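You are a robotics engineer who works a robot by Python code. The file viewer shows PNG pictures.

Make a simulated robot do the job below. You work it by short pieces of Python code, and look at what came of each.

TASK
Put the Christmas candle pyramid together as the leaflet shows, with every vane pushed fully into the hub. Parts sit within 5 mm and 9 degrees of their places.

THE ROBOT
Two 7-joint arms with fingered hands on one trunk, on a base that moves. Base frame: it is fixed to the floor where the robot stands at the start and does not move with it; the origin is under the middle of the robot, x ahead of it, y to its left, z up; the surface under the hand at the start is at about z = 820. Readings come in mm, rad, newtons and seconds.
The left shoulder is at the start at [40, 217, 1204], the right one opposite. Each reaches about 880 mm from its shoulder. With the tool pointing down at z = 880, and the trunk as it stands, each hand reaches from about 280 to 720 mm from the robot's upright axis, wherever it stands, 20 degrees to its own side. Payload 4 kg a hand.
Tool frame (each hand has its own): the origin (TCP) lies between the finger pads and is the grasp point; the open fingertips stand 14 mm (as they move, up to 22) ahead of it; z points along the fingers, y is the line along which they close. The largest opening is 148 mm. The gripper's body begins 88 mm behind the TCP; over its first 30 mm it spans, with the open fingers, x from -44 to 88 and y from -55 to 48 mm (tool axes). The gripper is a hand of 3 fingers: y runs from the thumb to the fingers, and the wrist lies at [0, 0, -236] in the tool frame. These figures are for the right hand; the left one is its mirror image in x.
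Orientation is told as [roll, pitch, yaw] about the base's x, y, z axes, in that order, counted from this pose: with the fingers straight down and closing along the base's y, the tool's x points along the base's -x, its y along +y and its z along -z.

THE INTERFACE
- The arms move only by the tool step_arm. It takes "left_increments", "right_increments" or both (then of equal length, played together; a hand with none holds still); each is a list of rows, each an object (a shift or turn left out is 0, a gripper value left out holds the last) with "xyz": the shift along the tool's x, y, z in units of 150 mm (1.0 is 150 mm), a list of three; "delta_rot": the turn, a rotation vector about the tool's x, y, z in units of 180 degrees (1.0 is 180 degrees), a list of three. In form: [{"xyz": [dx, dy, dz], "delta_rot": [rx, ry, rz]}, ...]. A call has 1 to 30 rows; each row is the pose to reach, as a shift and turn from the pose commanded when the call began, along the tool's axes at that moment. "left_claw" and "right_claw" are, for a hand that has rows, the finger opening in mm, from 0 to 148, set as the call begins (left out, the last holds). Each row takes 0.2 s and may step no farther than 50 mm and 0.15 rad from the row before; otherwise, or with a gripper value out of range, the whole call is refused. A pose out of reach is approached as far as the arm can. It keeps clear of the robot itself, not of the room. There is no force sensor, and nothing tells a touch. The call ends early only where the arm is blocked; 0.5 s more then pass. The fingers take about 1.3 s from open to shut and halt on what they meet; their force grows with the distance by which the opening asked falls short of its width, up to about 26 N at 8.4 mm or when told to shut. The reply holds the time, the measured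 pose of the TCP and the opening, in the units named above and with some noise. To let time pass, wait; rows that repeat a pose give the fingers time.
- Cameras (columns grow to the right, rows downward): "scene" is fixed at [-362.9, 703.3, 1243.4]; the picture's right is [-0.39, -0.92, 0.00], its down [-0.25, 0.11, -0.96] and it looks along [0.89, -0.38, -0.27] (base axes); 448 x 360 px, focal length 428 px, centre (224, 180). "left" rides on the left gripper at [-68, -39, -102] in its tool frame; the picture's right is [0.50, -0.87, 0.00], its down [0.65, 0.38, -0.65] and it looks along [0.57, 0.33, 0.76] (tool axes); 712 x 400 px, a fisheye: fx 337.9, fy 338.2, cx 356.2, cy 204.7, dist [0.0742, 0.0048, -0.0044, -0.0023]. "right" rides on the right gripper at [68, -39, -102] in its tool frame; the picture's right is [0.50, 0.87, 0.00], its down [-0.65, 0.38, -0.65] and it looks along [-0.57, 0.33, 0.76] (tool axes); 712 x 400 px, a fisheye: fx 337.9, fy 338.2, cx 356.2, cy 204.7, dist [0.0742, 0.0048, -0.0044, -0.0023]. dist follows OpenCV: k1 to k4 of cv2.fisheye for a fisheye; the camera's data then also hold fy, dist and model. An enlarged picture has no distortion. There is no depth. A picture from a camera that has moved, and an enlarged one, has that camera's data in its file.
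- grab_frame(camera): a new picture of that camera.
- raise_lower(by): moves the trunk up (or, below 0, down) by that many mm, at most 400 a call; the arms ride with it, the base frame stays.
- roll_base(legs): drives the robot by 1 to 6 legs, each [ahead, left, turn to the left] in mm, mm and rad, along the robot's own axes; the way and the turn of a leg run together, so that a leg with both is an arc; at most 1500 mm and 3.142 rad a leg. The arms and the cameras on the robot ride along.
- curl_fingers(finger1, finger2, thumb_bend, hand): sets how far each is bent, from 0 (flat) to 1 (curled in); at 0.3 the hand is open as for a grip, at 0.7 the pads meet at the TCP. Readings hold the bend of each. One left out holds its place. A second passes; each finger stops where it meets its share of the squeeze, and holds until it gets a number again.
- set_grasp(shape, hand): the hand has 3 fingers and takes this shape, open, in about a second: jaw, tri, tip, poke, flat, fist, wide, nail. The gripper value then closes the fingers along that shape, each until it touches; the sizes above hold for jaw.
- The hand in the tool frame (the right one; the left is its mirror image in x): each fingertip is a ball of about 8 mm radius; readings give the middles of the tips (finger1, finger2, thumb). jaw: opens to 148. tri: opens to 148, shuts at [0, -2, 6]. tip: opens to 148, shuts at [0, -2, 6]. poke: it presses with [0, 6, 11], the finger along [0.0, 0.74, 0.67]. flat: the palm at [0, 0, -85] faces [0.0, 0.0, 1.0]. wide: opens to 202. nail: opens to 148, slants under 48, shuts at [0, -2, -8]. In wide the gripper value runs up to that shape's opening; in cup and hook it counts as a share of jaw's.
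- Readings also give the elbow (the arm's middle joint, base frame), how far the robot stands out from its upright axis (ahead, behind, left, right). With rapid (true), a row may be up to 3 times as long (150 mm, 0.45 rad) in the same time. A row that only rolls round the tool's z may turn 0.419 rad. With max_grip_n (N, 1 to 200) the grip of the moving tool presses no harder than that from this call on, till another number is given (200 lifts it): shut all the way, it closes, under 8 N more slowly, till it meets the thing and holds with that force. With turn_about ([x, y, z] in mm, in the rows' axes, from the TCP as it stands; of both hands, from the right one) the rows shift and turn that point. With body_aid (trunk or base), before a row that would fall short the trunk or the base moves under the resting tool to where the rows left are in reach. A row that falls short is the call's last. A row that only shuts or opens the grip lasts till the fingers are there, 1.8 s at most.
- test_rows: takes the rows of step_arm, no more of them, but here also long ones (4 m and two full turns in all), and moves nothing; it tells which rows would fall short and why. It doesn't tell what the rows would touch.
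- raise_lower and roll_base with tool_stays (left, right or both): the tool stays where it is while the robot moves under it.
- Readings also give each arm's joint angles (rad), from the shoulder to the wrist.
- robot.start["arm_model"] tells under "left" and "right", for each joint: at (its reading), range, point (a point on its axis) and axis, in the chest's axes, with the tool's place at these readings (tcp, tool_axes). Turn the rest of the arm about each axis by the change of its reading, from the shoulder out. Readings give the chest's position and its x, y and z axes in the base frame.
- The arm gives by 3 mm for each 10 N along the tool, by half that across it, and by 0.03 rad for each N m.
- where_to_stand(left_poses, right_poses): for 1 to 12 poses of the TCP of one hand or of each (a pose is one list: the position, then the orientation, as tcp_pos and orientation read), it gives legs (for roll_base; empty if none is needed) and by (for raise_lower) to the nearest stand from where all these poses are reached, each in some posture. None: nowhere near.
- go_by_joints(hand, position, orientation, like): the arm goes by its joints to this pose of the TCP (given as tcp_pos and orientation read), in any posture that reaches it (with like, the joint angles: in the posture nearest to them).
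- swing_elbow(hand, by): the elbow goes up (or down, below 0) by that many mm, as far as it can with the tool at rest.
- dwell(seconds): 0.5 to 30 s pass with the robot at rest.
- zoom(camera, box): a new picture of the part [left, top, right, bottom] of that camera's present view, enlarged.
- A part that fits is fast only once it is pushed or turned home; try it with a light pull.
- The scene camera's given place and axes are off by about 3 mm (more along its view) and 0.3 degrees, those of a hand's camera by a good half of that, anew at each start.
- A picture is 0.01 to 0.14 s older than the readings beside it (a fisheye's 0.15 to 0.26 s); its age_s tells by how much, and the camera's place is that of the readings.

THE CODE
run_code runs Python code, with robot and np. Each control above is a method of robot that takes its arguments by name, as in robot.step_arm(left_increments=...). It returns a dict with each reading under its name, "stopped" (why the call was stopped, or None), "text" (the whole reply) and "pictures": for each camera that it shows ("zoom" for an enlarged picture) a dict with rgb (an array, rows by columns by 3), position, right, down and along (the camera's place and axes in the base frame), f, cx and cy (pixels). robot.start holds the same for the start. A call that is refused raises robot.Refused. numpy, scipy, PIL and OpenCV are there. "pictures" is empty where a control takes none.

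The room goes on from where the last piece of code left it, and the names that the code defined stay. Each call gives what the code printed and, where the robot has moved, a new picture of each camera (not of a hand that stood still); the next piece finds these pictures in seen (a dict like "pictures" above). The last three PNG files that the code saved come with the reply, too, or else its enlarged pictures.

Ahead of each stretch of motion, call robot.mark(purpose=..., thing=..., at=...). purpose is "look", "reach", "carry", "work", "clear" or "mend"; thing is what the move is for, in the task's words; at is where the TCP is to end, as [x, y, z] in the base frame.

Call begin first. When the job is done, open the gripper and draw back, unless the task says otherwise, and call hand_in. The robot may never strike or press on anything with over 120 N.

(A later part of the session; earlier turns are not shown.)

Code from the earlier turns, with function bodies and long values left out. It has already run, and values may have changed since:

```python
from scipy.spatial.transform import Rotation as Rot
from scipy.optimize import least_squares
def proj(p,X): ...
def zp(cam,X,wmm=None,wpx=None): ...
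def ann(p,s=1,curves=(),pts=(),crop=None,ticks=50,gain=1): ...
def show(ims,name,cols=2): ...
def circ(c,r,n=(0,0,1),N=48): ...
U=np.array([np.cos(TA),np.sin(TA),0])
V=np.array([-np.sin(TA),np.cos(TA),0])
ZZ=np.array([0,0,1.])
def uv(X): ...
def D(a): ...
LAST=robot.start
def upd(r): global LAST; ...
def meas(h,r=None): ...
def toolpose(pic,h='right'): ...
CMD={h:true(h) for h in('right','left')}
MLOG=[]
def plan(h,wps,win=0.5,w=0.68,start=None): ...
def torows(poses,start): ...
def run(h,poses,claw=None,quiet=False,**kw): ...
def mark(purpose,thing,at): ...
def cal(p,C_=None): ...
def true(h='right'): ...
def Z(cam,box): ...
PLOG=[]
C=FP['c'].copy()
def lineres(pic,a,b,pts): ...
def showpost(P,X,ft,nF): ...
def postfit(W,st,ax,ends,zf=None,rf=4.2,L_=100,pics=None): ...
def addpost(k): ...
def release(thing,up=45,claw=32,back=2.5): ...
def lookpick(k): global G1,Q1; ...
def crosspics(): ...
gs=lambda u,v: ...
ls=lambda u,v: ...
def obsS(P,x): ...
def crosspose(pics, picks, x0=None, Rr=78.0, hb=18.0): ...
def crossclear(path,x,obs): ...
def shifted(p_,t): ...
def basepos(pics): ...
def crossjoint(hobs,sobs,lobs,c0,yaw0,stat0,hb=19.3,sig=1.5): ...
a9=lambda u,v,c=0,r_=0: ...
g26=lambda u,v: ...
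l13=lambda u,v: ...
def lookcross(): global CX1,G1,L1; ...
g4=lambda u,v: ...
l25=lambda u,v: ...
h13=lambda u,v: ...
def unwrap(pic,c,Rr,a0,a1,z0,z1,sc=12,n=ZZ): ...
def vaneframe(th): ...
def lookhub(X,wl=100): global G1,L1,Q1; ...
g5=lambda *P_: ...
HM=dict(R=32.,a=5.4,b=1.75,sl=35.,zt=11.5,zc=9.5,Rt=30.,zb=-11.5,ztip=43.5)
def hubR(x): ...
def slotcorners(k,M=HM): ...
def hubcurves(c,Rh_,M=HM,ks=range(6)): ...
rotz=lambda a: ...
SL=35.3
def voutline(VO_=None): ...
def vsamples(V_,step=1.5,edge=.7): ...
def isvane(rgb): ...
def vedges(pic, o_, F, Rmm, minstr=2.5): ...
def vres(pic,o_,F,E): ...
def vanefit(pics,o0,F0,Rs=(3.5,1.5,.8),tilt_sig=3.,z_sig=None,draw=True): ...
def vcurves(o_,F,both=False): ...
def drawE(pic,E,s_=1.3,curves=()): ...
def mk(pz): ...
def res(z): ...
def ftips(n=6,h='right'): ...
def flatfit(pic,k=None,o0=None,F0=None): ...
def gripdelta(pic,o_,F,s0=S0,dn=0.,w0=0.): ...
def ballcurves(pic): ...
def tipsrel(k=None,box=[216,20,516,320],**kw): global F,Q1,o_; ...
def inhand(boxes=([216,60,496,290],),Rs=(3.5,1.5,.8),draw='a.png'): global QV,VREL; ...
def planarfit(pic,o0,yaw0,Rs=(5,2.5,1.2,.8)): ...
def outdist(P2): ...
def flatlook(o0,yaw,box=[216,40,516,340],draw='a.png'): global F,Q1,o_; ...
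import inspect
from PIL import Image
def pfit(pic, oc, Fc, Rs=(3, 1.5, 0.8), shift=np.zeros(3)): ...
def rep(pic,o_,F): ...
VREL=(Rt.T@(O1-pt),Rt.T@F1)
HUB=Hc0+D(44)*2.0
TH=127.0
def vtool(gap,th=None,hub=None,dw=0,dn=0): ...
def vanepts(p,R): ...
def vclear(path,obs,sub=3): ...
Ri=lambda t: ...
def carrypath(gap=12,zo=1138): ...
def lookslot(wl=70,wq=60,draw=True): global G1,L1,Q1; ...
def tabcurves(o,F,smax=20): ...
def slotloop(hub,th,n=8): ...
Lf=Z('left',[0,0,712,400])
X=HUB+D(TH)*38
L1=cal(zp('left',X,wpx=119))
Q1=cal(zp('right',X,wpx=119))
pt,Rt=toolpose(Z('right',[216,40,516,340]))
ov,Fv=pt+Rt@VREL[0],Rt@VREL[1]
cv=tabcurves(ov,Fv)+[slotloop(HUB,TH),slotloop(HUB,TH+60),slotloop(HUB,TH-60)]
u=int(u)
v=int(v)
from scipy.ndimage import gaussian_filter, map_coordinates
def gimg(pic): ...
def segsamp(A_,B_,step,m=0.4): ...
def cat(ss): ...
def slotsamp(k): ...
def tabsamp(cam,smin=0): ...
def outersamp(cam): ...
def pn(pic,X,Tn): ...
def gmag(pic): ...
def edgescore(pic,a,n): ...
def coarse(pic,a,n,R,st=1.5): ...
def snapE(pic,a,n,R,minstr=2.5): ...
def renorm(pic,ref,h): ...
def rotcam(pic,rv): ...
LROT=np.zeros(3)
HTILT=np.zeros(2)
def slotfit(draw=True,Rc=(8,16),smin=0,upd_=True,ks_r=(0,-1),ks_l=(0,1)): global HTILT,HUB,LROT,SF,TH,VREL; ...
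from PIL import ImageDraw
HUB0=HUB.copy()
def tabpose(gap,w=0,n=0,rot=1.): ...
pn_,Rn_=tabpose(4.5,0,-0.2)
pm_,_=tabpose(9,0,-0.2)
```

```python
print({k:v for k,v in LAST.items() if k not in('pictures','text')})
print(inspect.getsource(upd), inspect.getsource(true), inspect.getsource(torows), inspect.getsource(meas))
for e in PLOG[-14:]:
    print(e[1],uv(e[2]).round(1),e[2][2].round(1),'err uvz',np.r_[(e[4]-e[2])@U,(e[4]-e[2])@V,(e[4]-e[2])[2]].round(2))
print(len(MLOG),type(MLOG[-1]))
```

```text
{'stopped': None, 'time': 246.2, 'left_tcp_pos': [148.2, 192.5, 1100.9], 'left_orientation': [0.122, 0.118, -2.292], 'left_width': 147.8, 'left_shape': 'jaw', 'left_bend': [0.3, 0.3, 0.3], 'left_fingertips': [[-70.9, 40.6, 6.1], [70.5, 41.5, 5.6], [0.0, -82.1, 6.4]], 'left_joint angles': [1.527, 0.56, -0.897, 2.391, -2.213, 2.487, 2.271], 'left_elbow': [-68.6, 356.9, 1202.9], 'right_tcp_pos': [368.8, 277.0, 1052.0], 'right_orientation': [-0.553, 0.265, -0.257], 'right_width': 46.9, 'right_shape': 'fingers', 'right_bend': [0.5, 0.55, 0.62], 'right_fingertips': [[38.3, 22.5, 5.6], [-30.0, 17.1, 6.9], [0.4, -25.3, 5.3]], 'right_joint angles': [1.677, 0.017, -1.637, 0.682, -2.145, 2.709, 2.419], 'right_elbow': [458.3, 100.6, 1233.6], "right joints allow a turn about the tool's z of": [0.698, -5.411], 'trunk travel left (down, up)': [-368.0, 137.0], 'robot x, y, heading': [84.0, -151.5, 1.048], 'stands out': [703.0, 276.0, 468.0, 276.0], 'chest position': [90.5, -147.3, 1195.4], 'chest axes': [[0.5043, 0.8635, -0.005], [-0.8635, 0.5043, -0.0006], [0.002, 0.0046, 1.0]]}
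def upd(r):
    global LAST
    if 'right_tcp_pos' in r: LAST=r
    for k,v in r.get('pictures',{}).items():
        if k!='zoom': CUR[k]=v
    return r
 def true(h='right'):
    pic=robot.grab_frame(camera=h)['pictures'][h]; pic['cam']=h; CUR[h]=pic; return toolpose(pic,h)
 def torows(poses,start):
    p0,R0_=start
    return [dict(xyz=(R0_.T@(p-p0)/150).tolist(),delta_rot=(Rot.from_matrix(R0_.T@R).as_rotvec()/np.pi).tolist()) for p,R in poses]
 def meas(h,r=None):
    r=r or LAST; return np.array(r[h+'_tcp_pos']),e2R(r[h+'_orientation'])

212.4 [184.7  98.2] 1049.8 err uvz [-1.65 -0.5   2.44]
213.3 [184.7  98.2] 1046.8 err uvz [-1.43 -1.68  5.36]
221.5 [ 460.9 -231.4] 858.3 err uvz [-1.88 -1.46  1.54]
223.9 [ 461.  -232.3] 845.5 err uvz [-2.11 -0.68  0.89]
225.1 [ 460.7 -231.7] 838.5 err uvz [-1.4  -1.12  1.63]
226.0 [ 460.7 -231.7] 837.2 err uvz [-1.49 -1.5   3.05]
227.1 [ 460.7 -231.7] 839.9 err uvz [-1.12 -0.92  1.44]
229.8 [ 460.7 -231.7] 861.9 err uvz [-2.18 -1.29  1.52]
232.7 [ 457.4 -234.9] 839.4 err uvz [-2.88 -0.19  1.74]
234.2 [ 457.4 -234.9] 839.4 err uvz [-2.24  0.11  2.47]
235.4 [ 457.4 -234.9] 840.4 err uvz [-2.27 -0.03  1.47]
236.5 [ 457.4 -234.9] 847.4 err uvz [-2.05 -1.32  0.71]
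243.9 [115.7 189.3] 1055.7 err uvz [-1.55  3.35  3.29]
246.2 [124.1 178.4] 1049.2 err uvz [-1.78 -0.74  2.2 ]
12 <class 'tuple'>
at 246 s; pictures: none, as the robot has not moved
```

```python
import cv2
def tabsamp(cam,smin=0):
    t=1.5; e=.12
    if cam=='right':
        ss=[segsamp([1.8,5-e,-t+e],[20,5-e,-t+e],1.),segsamp([1.8,-5+e,t-e],[20,-5+e,t-e],1.),segsamp([e,-3.9,t-e],[e,3.9,t-e],.6),segsamp([e,-3.9+e,t-e],[1.8+e,-5+e,t-e],.6),
            segsamp([20,5-e,-t+e],[50,18-e,-t+e],2.,1),segsamp([20,-5+e,t-e],[50,-18+e,t-e],2.,1)]
    else:
        ss=[segsamp([1.8,4.8,t],[20,4.8,t],.7),segsamp([1.8,-4.8,-t],[20,-4.8,-t],.7),segsamp([0,3.9,t],[0,3.9,-t],.4,.6),
            segsamp([20,4.8,t],[50,17.8,t],1.5,1),segsamp([20,-4.8,-t],[50,-17.8,-t],1.5,1)]
    P3,T3=cat(ss); k=P3[:,0]>=smin; return P3[k],T3[k]
def outersamp(cam):
    t=1.5
    if cam=='right':
        V_=voutline(); return cat([segsamp([*V_[i],t],[*V_[i+1],t],2.5,1) for i in range(len(V_)-1) if min(V_[i][0],V_[i+1][0])>=49])
    return cat([segsamp([50,17.8,t],[94,20.8,t],2.,1),segsamp([50,-17.8,-t],[94,-20.8,-t],2.,1)])
def snapE(pic,a,n,R,minstr=2.5,outer=False):
    G=gimg(pic); t=np.arange(-R,R+.01,.25); P=a[:,None,:]+t[None,:,None]*n[:,None,:]-.5
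    ok=(P.min((1,2))>2)&(P[:,:,0].max(1)<G.shape[1]-3)&(P[:,:,1].max(1)<G.shape[0]-3)
    pr=np.array([map_coordinates(G[:,:,c],[P[:,:,1],P[:,:,0]],order=1,mode='nearest') for c in range(3)])
    ok&=~((pr[1]>pr[0]+6)&(pr[2]>pr[0]-4)).any(1)
    m=np.linalg.norm(np.gradient(pr,.25,axis=2),axis=0); i=m.argmax(1)
    if outer:
        pk=(m[:,1:-1]>=m[:,:-2])&(m[:,1:-1]>m[:,2:])&(m[:,1:-1]>.45*m.max(1)[:,None]); ok&=pk.any(1); i=len(t)-2-pk[:,::-1].argmax(1)
    mx=m[np.arange(len(m)),i]; ok&=(mx>minstr)&(i>0)&(i<len(t)-1)
    w=np.maximum(m-.7*mx[:,None],0)*(np.abs(np.arange(len(t))[None]-i[:,None])<=4); d=(w*t).sum(1)/np.maximum(w.sum(1),1e-9)
    return a+n*d[:,None],ok
def vmask(pic,o,F,smin,shift=(0,0),dil=4):
    M=np.zeros(pic['rgb'].shape[:2],np.uint8); V_=voutline().copy(); V_[:,0]=np.maximum(V_[:,0],smin)
    tp,bt=[proj(pic,o+np.c_[V_,np.full(len(V_),z)]@F.T)+shift for z in (1.5,-1.5)]
    for pl in [tp,bt]+[np.array([tp[i-1],tp[i],bt[i],bt[i-1]]) for i in range(len(V_))]: cv2.fillPoly(M,[np.round(pl).astype(np.int32)],1)
    return cv2.dilate(M,np.ones((2*dil+1,)*2,np.uint8))
def inmask(M,a):
    i=np.clip(a.astype(int),0,np.array(M.shape[::-1])-1); return M[i[:,1],i[:,0]]>0
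def slotfit(draw=True,Rv=(5,8),Rh_=(12,8),smin=0,upd_=True,ks_r=(0,-1),ks_l=(0,1),sth=1.0,shub=1.0,sv=.25):
    global HUB,TH,LROT,VREL,SF
    true('left'); true('right'); X=HUB+D(TH)*36
    Qw=Z('right',[216,40,516,340]); pt,Rt=toolpose(Qw); ov,Fv=pt+Rt@VREL[0],Rt@VREL[1]
    Qz=cal(renorm(zp('right',X,wpx=119),Qw,'right')); Qw=cal(Qw); Lz=cal(zp('left',X+D(TH)*20,wpx=125))
    H0=HUB.copy(); TH0=TH
    def st(x):
        Rh=Rot.from_rotvec([*(HTILT+np.radians(x[4:6])),0]).as_matrix()@np.c_[D(TH0+x[3]),D(TH0+x[3]+90),ZZ]
        Fx=Fv@Rot.from_rotvec(np.radians(x[9:12])).as_matrix(); ox=ov+Fv@x[6:9]+(Fv-Fx)@[65,0,0]
        return H0+x[:3],Rh,ox,Fx,rotcam(Lz,LROT+np.radians(x[12:15]))
    items=[('v','Qz',*tabsamp('right',smin)),('v','L',*tabsamp('left',smin)),('v','Qw',*outersamp('right')),('v','L',*outersamp('left'))]+[('h','Qz',*slotsamp(k)) for k in ks_r]+[('h','L',*slotsamp(k)) for k in ks_l]
    gmag(Lz)
    def world(it,S_):
        c,Rh,ox,Fx,Lx=S_; pic={'Qz':Qz,'Qw':Qw,'L':Lx}[it[1]]
        return (pic,c+it[2]@Rh.T,it[3]@Rh.T) if it[0]=='h' else (pic,ox+it[2]@Fx.T,it[3]@Fx.T)
    x=np.zeros(15)
    for stage,Rp in enumerate((2.5,3,2.5)):
        S_=st(x); Es=[]; sh={'L':np.zeros(2),'Qz':np.zeros(2)}
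        for j,it in enumerate(items):
            pic,Xw,Tw=world(it,S_); a,n=pn(pic,Xw,Tw); vis=np.ones(len(a),bool); outer=False
            if it[0]=='v':
                cen=proj(pic,S_[2]+np.outer(np.clip(it[2][:,0],3,100),S_[3][:,0])); n=n*np.sign(((a-cen)*n).sum(1))[:,None]; outer=it[1]!='Qw'
                if stage==0:
                    if j<2: sh[it[1]]=coarse(pic,a,n,Rv[j],1); a=a+sh[it[1]]
                    elif it[1]=='L': a=a+sh['L']+coarse(pic,a+sh['L'],n,3,1)
                    else: a=a+coarse(pic,a,n,3,1)
            else:
                M=vmask(pic,S_[2],S_[3],max(smin-1,0),sh[it[1]])
                if stage==0:
                    R_=Rh_[it[1]=='L']; best=(-1,None); a0=a+(sh['L'] if it[1]=='L' else 0)
                    for dx in np.arange(-R_,R_+.1,1.5):
                        for dy in np.arange(-R_,R_+.1,1.5):
                            b=a0+[dx,dy]; k=~inmask(M,b); s=edgescore(pic,b[k],n[k]) if k.any() else 0
                            if s>best[0]: best=(s,b)
                    a=best[1]
                vis=~inmask(M,a)
            e,ok=snapE(pic,a,n,Rp,outer=outer,minstr=2.0); ok&=vis; Es.append((e[ok],n[ok],ok))
        def res(x,parts=False):
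            S_=st(x); r=[]
            for it,(e,n,ok) in zip(items,Es):
                pic,Xw,_=world(it,S_); r.append(((proj(pic,Xw[ok])-e)*n).sum(1)/(.6 if it[1]!='Qz' else 1.2) if ok.any() else np.zeros(0))
            if parts: return r
            r=np.concatenate(r); r=np.sign(r)*np.sqrt(np.log1p(r*r)) if stage else np.sign(r)*np.sqrt(2*(np.sqrt(1+r*r)-1))
            return np.concatenate([r*.5,x[:3]/shub,x[3:4]/sth,x[4:6]/.3,x[6:9]/sv,x[9:12]/(np.array([2.,1.2,1.])*sv),x[12:15]/.2])
        x=least_squares(res,x).x
    c,Rh,ox,Fx,Lx=st(x); s_=np.radians(SL); Fs=Rh@np.array([[1,0,0],[0,np.cos(s_),-np.sin(s_)],[0,np.sin(s_),np.cos(s_)]])
    d=Fs.T@(ox-c)-[32,0,0]; rv=np.degrees(Rot.from_matrix(Fs.T@Fx).as_rotvec())
    print('n/med',[(len(r),float(np.median(np.abs(r)).round(2)) if len(r) else 0) for r in res(x,True)]); print('x',x.round(2))
    print(f'TAB gap {d[0]:.2f} w {d[1]:.2f} n {d[2]:.2f} rot(roll,pitch,yaw) {rv.round(2)} hub uv {uv(c).round(2)} z {c[2]:.2f} th {TH0+x[3]:.2f}')
    SF=dict(c=c,Rh=Rh,o=ox,F=Fx,Fs=Fs,d=d,rv=rv,pt=pt,Rt=Rt,L=Lx,Qz=Qz,Qw=Qw,lrot=LROT+np.radians(x[12:15]),th=TH0+x[3])
    if upd_: accept()
    if draw:
        cv=tabcurves(ox,Fx)+[slotloop(np.zeros(3),60*k)@np.array([D(0),D(90),ZZ]).T@Rh.T+c for k in (0,1,-1)]
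        rows=[]
        for raw in (0,1):
          ims=[]
          for key,pic,s,hw in(('Qz',Qz,2.6,170),('L',Lx,5.2,85)):
            u,v=proj(pic,c+Rh[:,0]*36)[0].astype(int); cr=(u-hw,int(v-hw*.62),u+hw,int(v+hw*.62)); im=ann(pic,s,[] if raw else cv,crop=cr,ticks=0); dr=ImageDraw.Draw(im)
            if not raw:
              for it,(e,n,ok) in zip(items,Es):
                if it[1]==key:
                    for q_ in (e-cr[:2])*s: dr.ellipse([q_[0]-1.5,q_[1]-1.5,q_[0]+1.5,q_[1]+1.5],fill=(0,255,0))
            ims.append(im)
          rows.append(ims)
        W_=Image.new('RGB',(1772,1104))
        for i,r_ in enumerate(rows):
            for j,im in enumerate(r_): W_.paste(im,(j*886,i*552))
        W_.save('a.png')
    return d,rv
def accept():
    global HUB,TH,LROT,VREL
    HUB=SF['c']; TH=SF['th']; LROT=SF['lrot']; VREL=(SF['Rt'].T@(SF['o']-SF['pt']),SF['Rt'].T@SF['F'])
slotfit(upd_=False,Rv=(5,12),Rh_=(14,12),shub=1.5)
```

```text
n/med [(70, 0.13), (63, 0.17), (51, 0.67), (15, 0.09), (35, 0.28), (28, 0.36), (21, 0.39), (36, 0.34)]
x [ 0.66 -0.86  0.7  -0.18 -0.26  0.04 -0.03  0.05  0.15  0.01  0.04  0.12  0.01 -0.12 -0.12]
TAB gap 2.18 w 0.56 n -3.08 rot(roll,pitch,yaw) [0.17 0.28 0.09] hub uv [185.42  96.36] z 1044.30 th 126.54
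at 246 s; pictures: a.png
```

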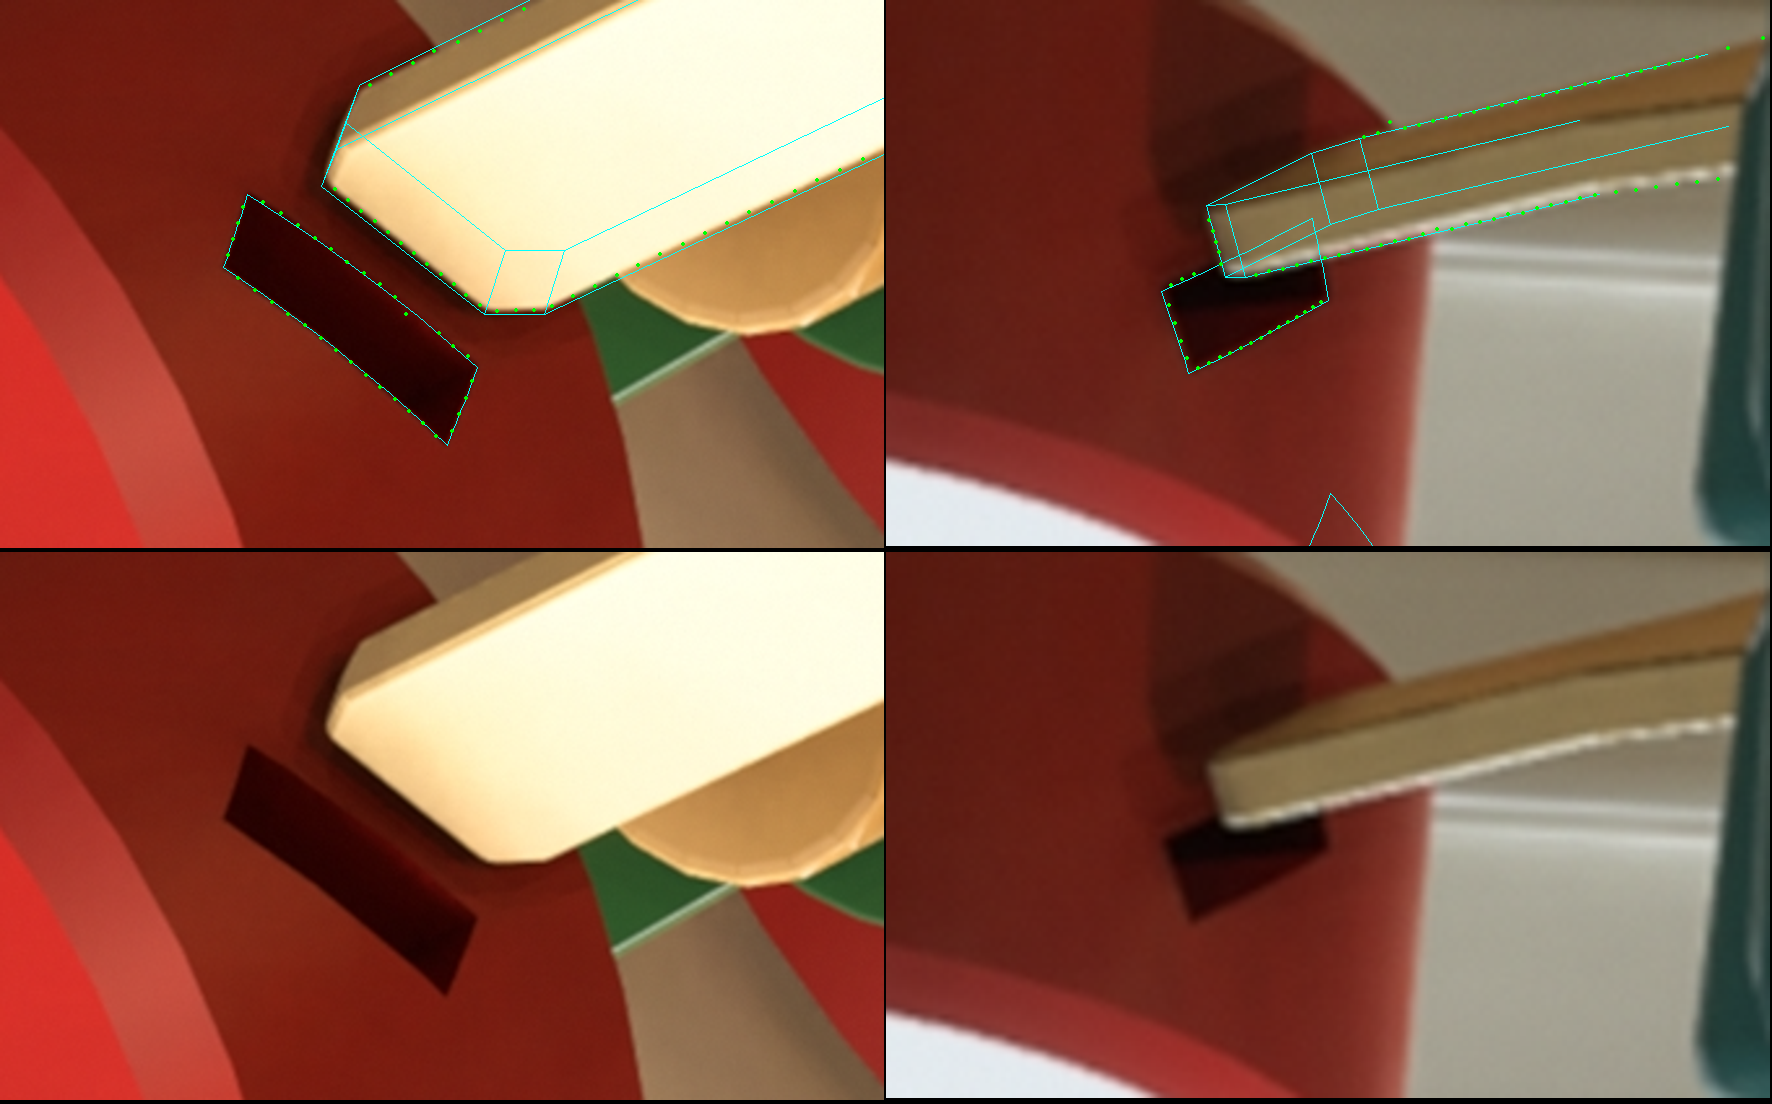

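```python
accept()
SLOG=[]
def nudge(gap,w=0,n=0,v=8,rot=0.,**kw):
    d0=SF['d'].copy(); pn_,Rn_=tabpose(gap,w,n,rot); mark('carry',THING,pn_)
    run('right',plan('right',[(pn_,Rn_,v)],win=0.2))
    d,rv=slotfit(**kw); SLOG.append((d0,np.array([gap,w,n]),d.copy())); print('asked',(np.array([gap,w,n])-d0).round(2),'got',(d-d0).round(2))
THING='first vane'
nudge(2.2,0.2,0)
```

```text
t=247.4 right uv=[124.16 177.8 ] z=1054.0 err=[-1.13 -2.23  2.51] rot=[0.09 0.17 0.07] w=46.9 bend=[0.5, 0.55, 0.62] q=[1.686, 0.009, -1.656, 0.66, -2.142, 2.719, 2.393] elbow=[162. -15.],1234.8 chest=1195.4 stopped=None
n/med [(71, 0.14), (55, 0.18), (51, 0.52), (19, 0.2), (23, 0.11), (28, 0.4), (6, 0.49), (35, 0.32)]
x [-0.29  0.75  0.85  0.05 -0.12  0.11  0.02  0.01 -0.08 -0.38  0.06  0.03  0.15 -0.09  0.06]
TAB gap 0.94 w 0.90 n -1.00 rot(roll,pitch,yaw) [-0.02  0.41 -0.07] hub uv [185.33  97.16] z 1045.14 th 126.58
asked [ 0.02 -0.36  3.08] got [-1.24  0.33  2.08]
at 247 s; pictures: scene, a.png
```

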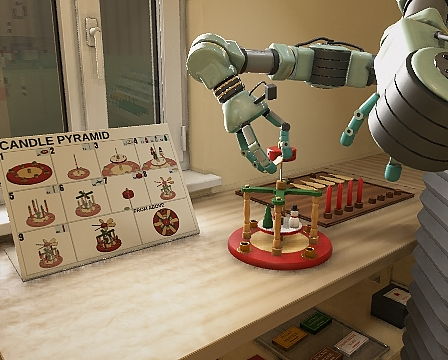

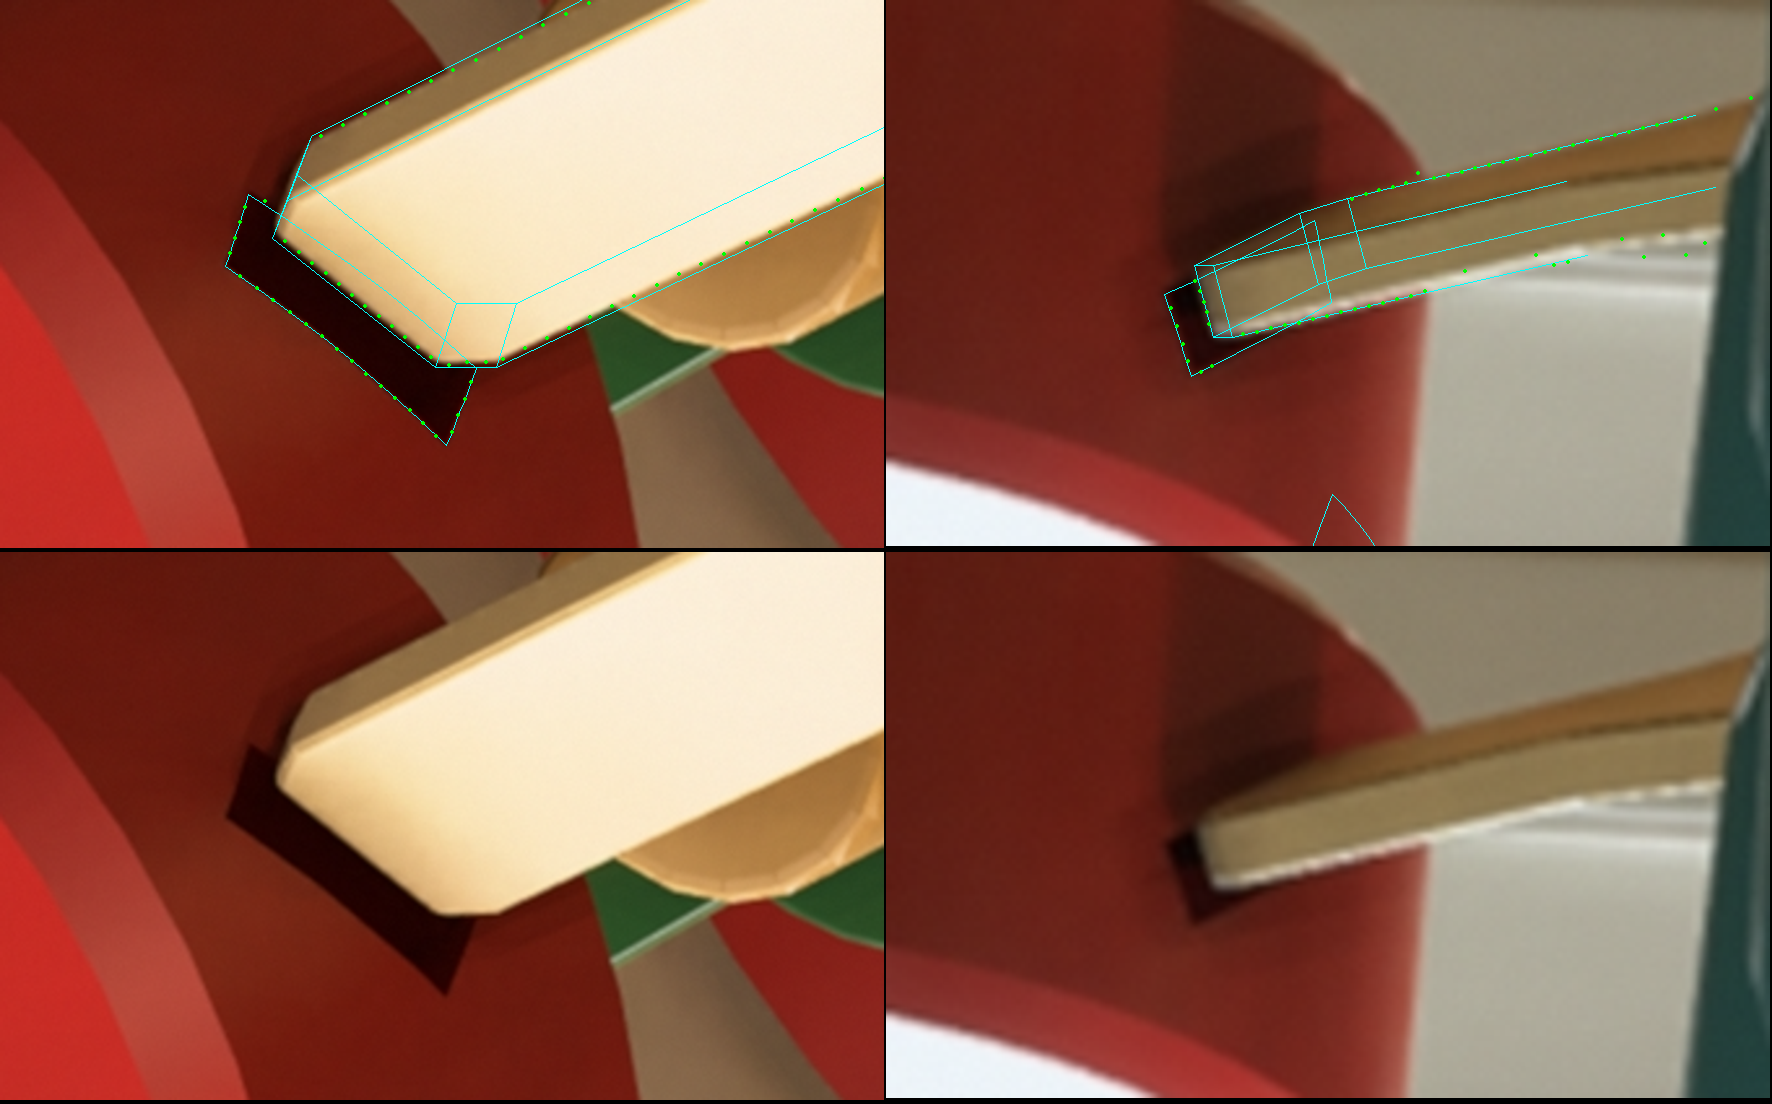

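```python
nudge(1.0,0.4,0,v=5)
```

```text
t=248.3 right uv=[124.57 179.96] z=1053.9 err=[-1.84 -0.84  1.9 ] rot=[0.15 0.17 0.13] w=46.9 bend=[0.5, 0.55, 0.62] q=[1.688, 0.002, -1.669, 0.642, -2.14, 2.726, 2.375] elbow=[160. -14.],1235.3 chest=1195.4 stopped=None
n/med [(70, 0.21), (59, 0.4), (50, 0.41), (19, 0.19), (22, 0.19), (29, 0.41), (9, 0.56), (36, 0.34)]
x [-0.49  0.73  0.16 -0.06 -0.16  0.09 -0.01 -0.   -0.05 -0.18  0.02 -0.07  0.1  -0.    0.07]
TAB gap 1.17 w -0.25 n -0.16 rot(roll,pitch,yaw) [-0.31  0.41  0.03] hub uv [185.03  97.99] z 1045.31 th 126.53
asked [ 0.06 -0.5   1.  ] got [ 0.24 -1.14  0.84]
at 248 s; pictures: scene, a.png
```

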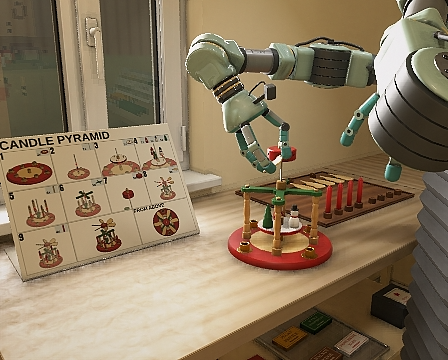

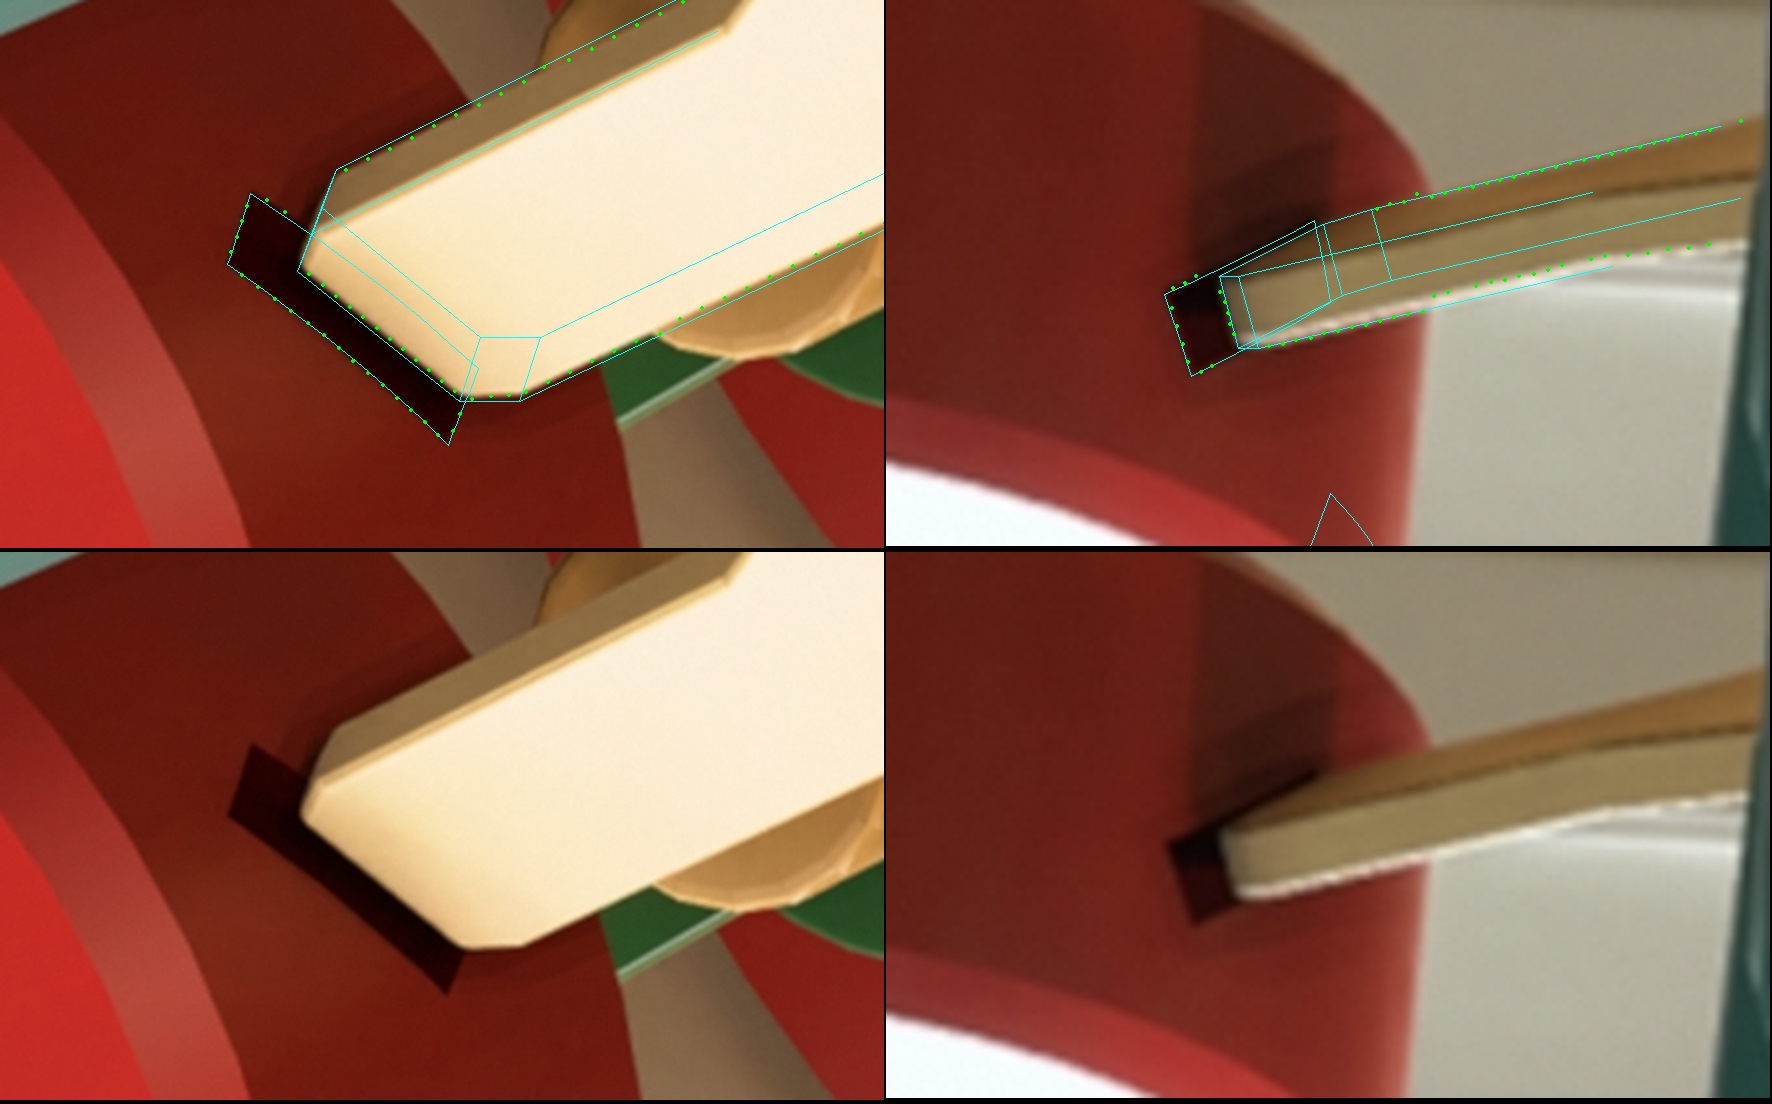

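```python
nudge(-3.0,0.0,0.0,v=7,smin=5,upd_=False,shub=1.5,sth=2,Rh_=(16,12))
```

```text
t=249.7 right uv=[126.71 175.91] z=1054.1 err=[-1.93 -1.52  1.8 ] rot=[0.07 0.13 0.17] w=46.9 bend=[0.5, 0.55, 0.62] q=[1.688, 0.021, -1.658, 0.67, -2.14, 2.721, 2.393] elbow=[165. -19.],1237.0 chest=1195.4 stopped=None
n/med [(51, 0.19), (47, 0.28), (51, 0.48), (17, 0.54), (16, 0.18), (28, 0.34), (1, 0.26), (36, 0.31)]
x [-0.78 -0.53  0.42 -0.35  0.04 -0.06  0.03 -0.03 -0.03 -0.05 -0.12  0.03 -0.1   0.    0.05]
TAB gap -3.51 w 0.08 n -0.06 rot(roll,pitch,yaw) [-0.03  0.71  0.35] hub uv [184.14  97.67] z 1045.72 th 126.18
asked [-4.17  0.25  0.16] got [-4.69  0.33  0.1 ]
at 250 s; pictures: scene, right, a.png
```

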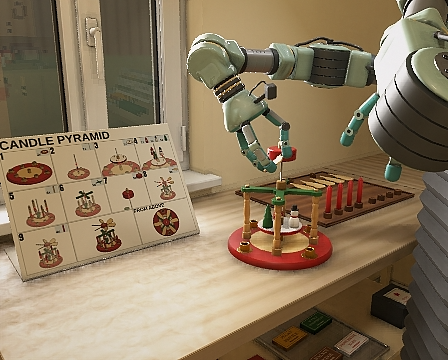

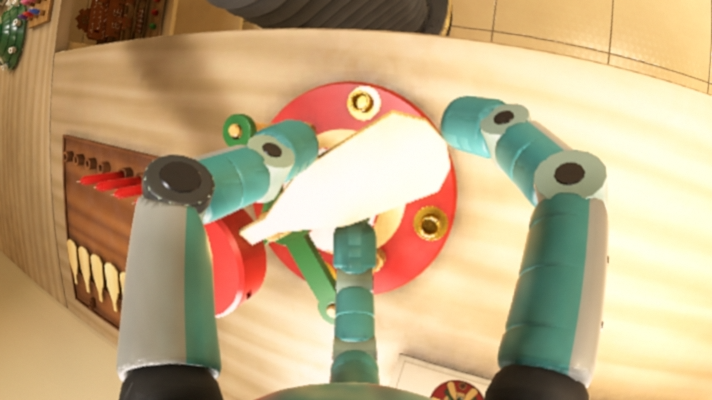

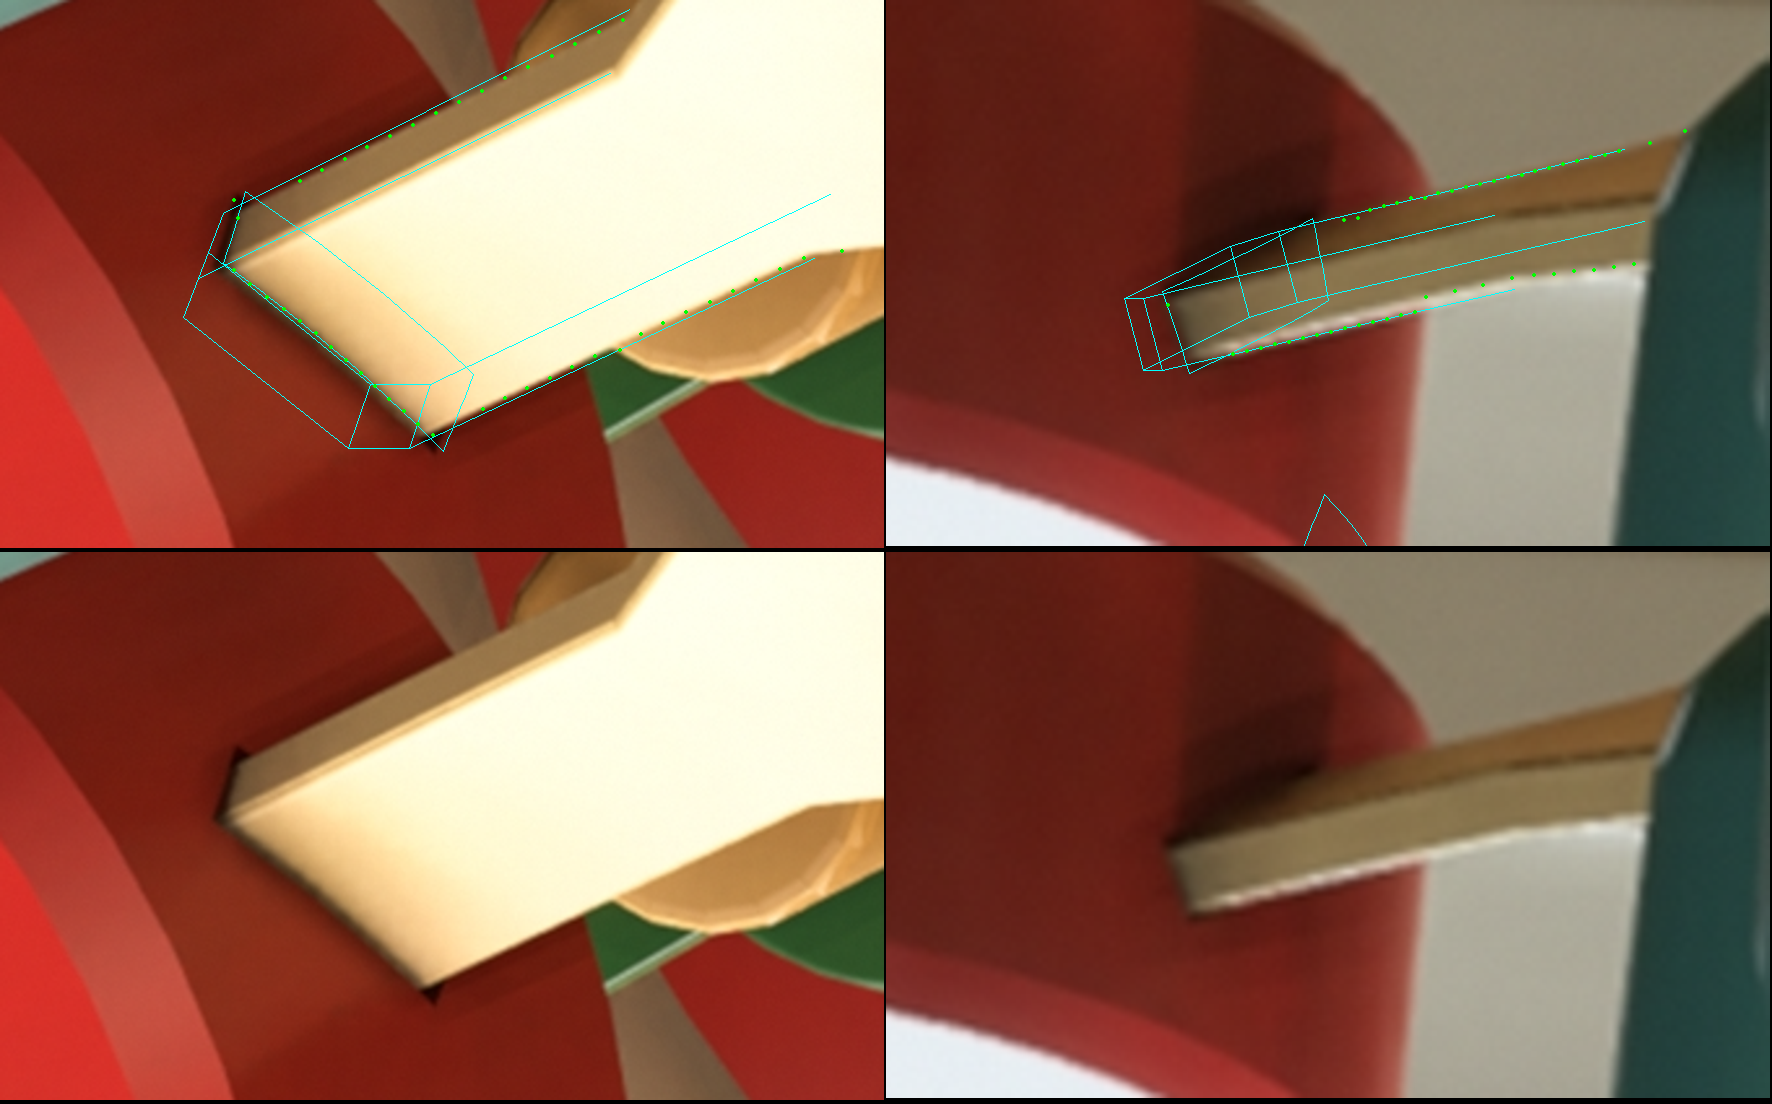

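```python
accept(); HUBFREE=HUB.copy()
def push(gap,v=12,**kw):
    d0=SF['d'].copy(); pn_,Rn_=tabpose(gap,d0[1]*.5,d0[2]*.5,0.); mark('work',THING+' into the hub',pn_)
    run('right',plan('right',[(pn_,Rn_,v)],win=0.2))
    d,rv=slotfit(smin=min(-gap+1.5,20),**kw); print('asked',round(gap-d0[0],2),'got',(d-d0).round(2),'hub shift',(SF['Fs'].T@(SF['c']-HUBFREE)).round(2))
push(-15,upd_=False,shub=2,sth=2,Rh_=(24,16))
```

```text
t=251.3 right uv=[133.26 166.48] z=1054.8 err=[-2.15 -1.77  2.43] rot=[0.16 0.15 0.14] w=46.9 bend=[0.5, 0.55, 0.62] q=[1.682, 0.063, -1.637, 0.731, -2.142, 2.709, 2.424] elbow=[176. -29.],1236.8 chest=1195.4 stopped=None
n/med [(32, 0.28), (17, 0.23), (49, 0.61), (4, 2.36), (15, 0.58), (5, 0.33), (8, 0.56), (36, 0.4)]
x [ 2.09 -0.63 -0.44  2.88 -0.04  0.05  0.17 -0.07 -0.05 -0.26 -0.66 -0.37  0.06 -0.08 -0.03]
TAB gap -12.30 w 0.80 n -0.38 rot(roll,pitch,yaw) [-0.53 -1.73 -2.34] hub uv [186.01  96.54] z 1045.28 th 129.06
asked -11.49 got [-8.79  0.72 -0.32] hub shift [-2.05 -0.86  0.06]
at 251 s; pictures: scene, right, a.png
```

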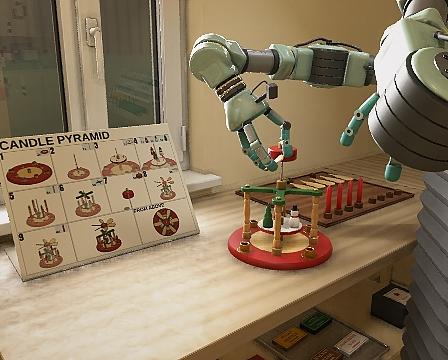

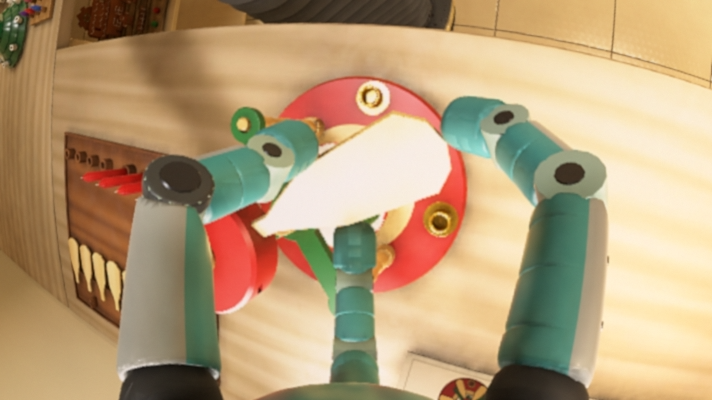

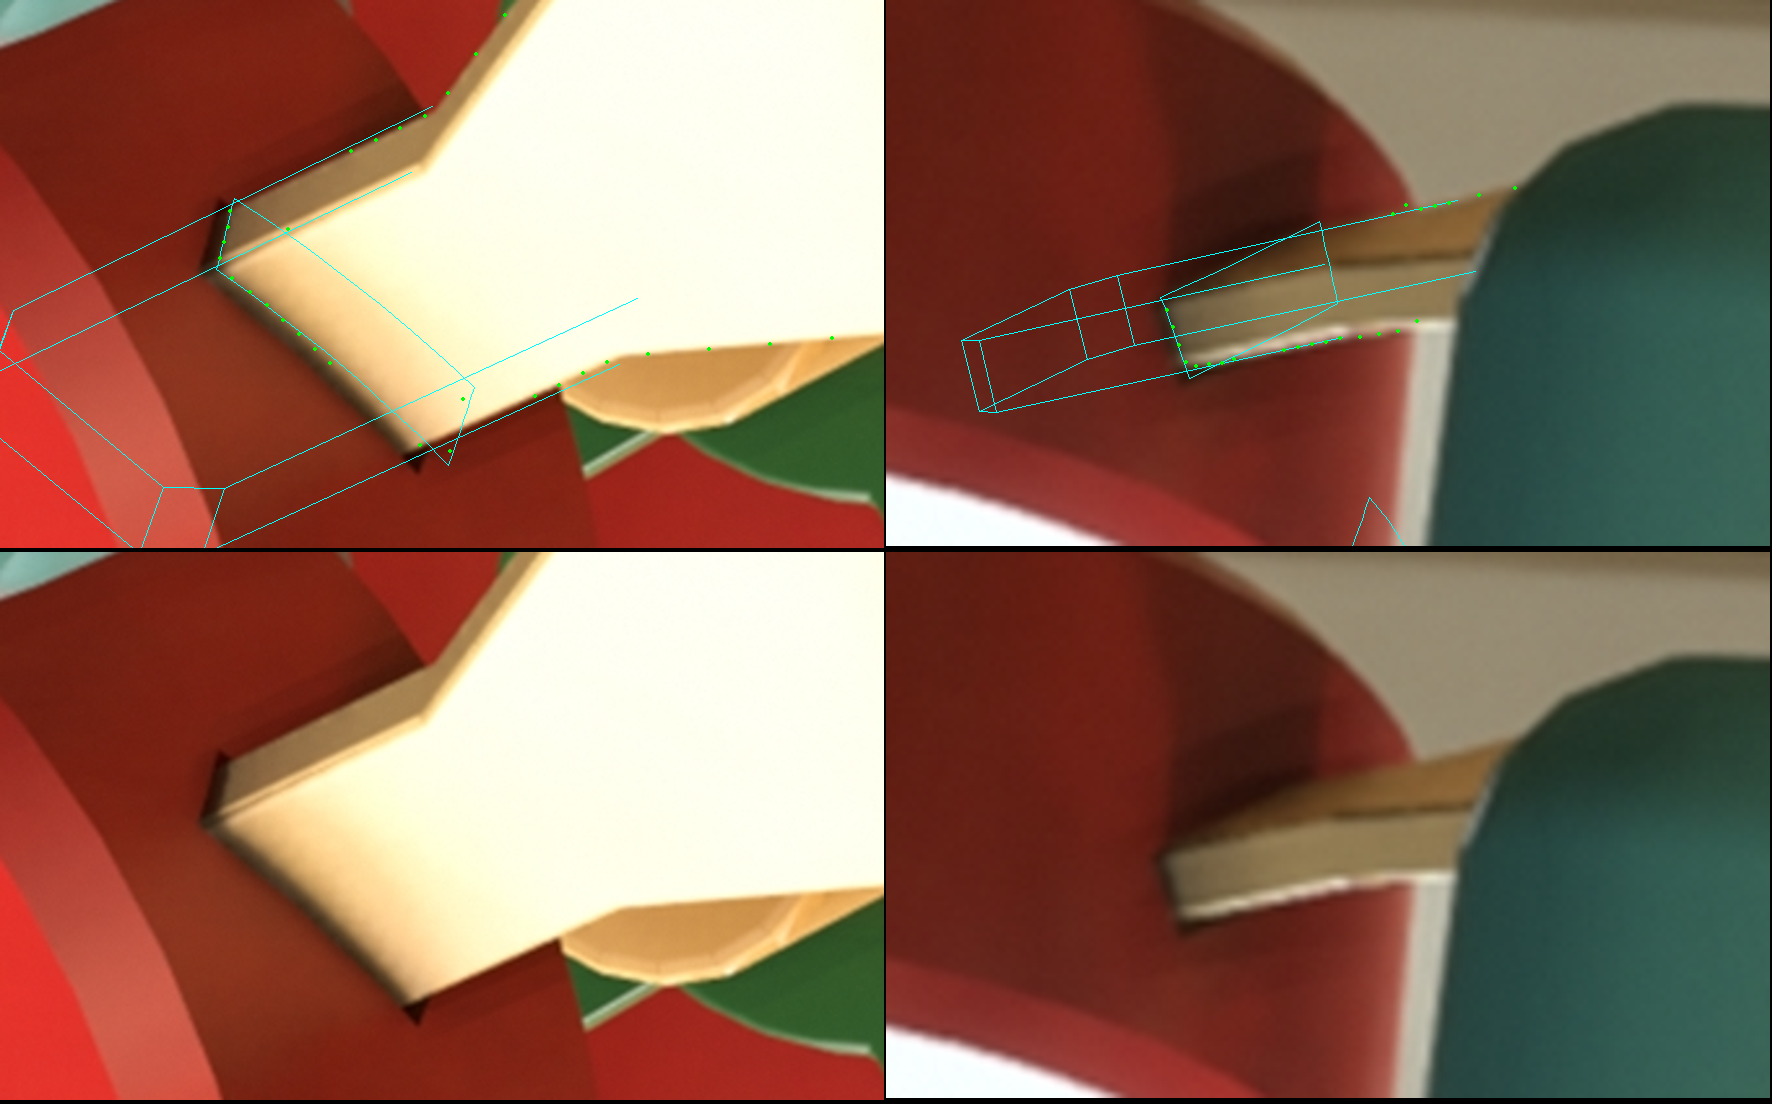

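```python
def warp_to(pic,ref):
    # resample pic into ref's pixel grid by direction only (same camera place)
    H_,W_=ref['rgb'].shape[:2]; xx,yy=np.meshgrid(np.arange(W_)+.5,np.arange(H_)+.5)
    d=((xx-ref['cx'])/ref['f'])[...,None]*np.array(ref['right'])+((yy-ref['cy'])/ref['f'])[...,None]*np.array(ref['down'])+np.array(ref['along'])
    z=d@np.array(pic['along']); mx=(d@np.array(pic['right']))/z*pic['f']+pic['cx']-.5; my=(d@np.array(pic['down']))/z*pic['f']+pic['cy']-.5
    return cv2.remap(pic['rgb'],mx.astype(np.float32),my.astype(np.float32),cv2.INTER_LINEAR)
Ln=cal(zp('left',HUB0+D(127)*38,wpx=119))
w_=warp_to(Ln,L1); g1=L1['rgb'].mean(2); g2=w_.mean(2)
g1=255*(g1/255)**.7; g2=255*(g2/255)**.7
im=np.dstack([g1,g2,g2]).astype(np.uint8); Image.fromarray(im).resize((1424,1424),Image.BICUBIC).save('a.png')
Gn=zp('scene',np.r_[C[:2],950],wpx=190); cv=[circ(np.r_[C[:2],820+h_],r_) for h_,r_ in ((0,120),(14,120))]+[np.array([np.r_[C[:2],860],np.r_[C[:2],1087]])]
ann(cal(Gn),3,cv).save('b.png'); print(np.array(L1['position'])-Ln['position'])
```

```text
[-0.2  0.  -0. ]
at 251 s; pictures: a.png, b.png
```

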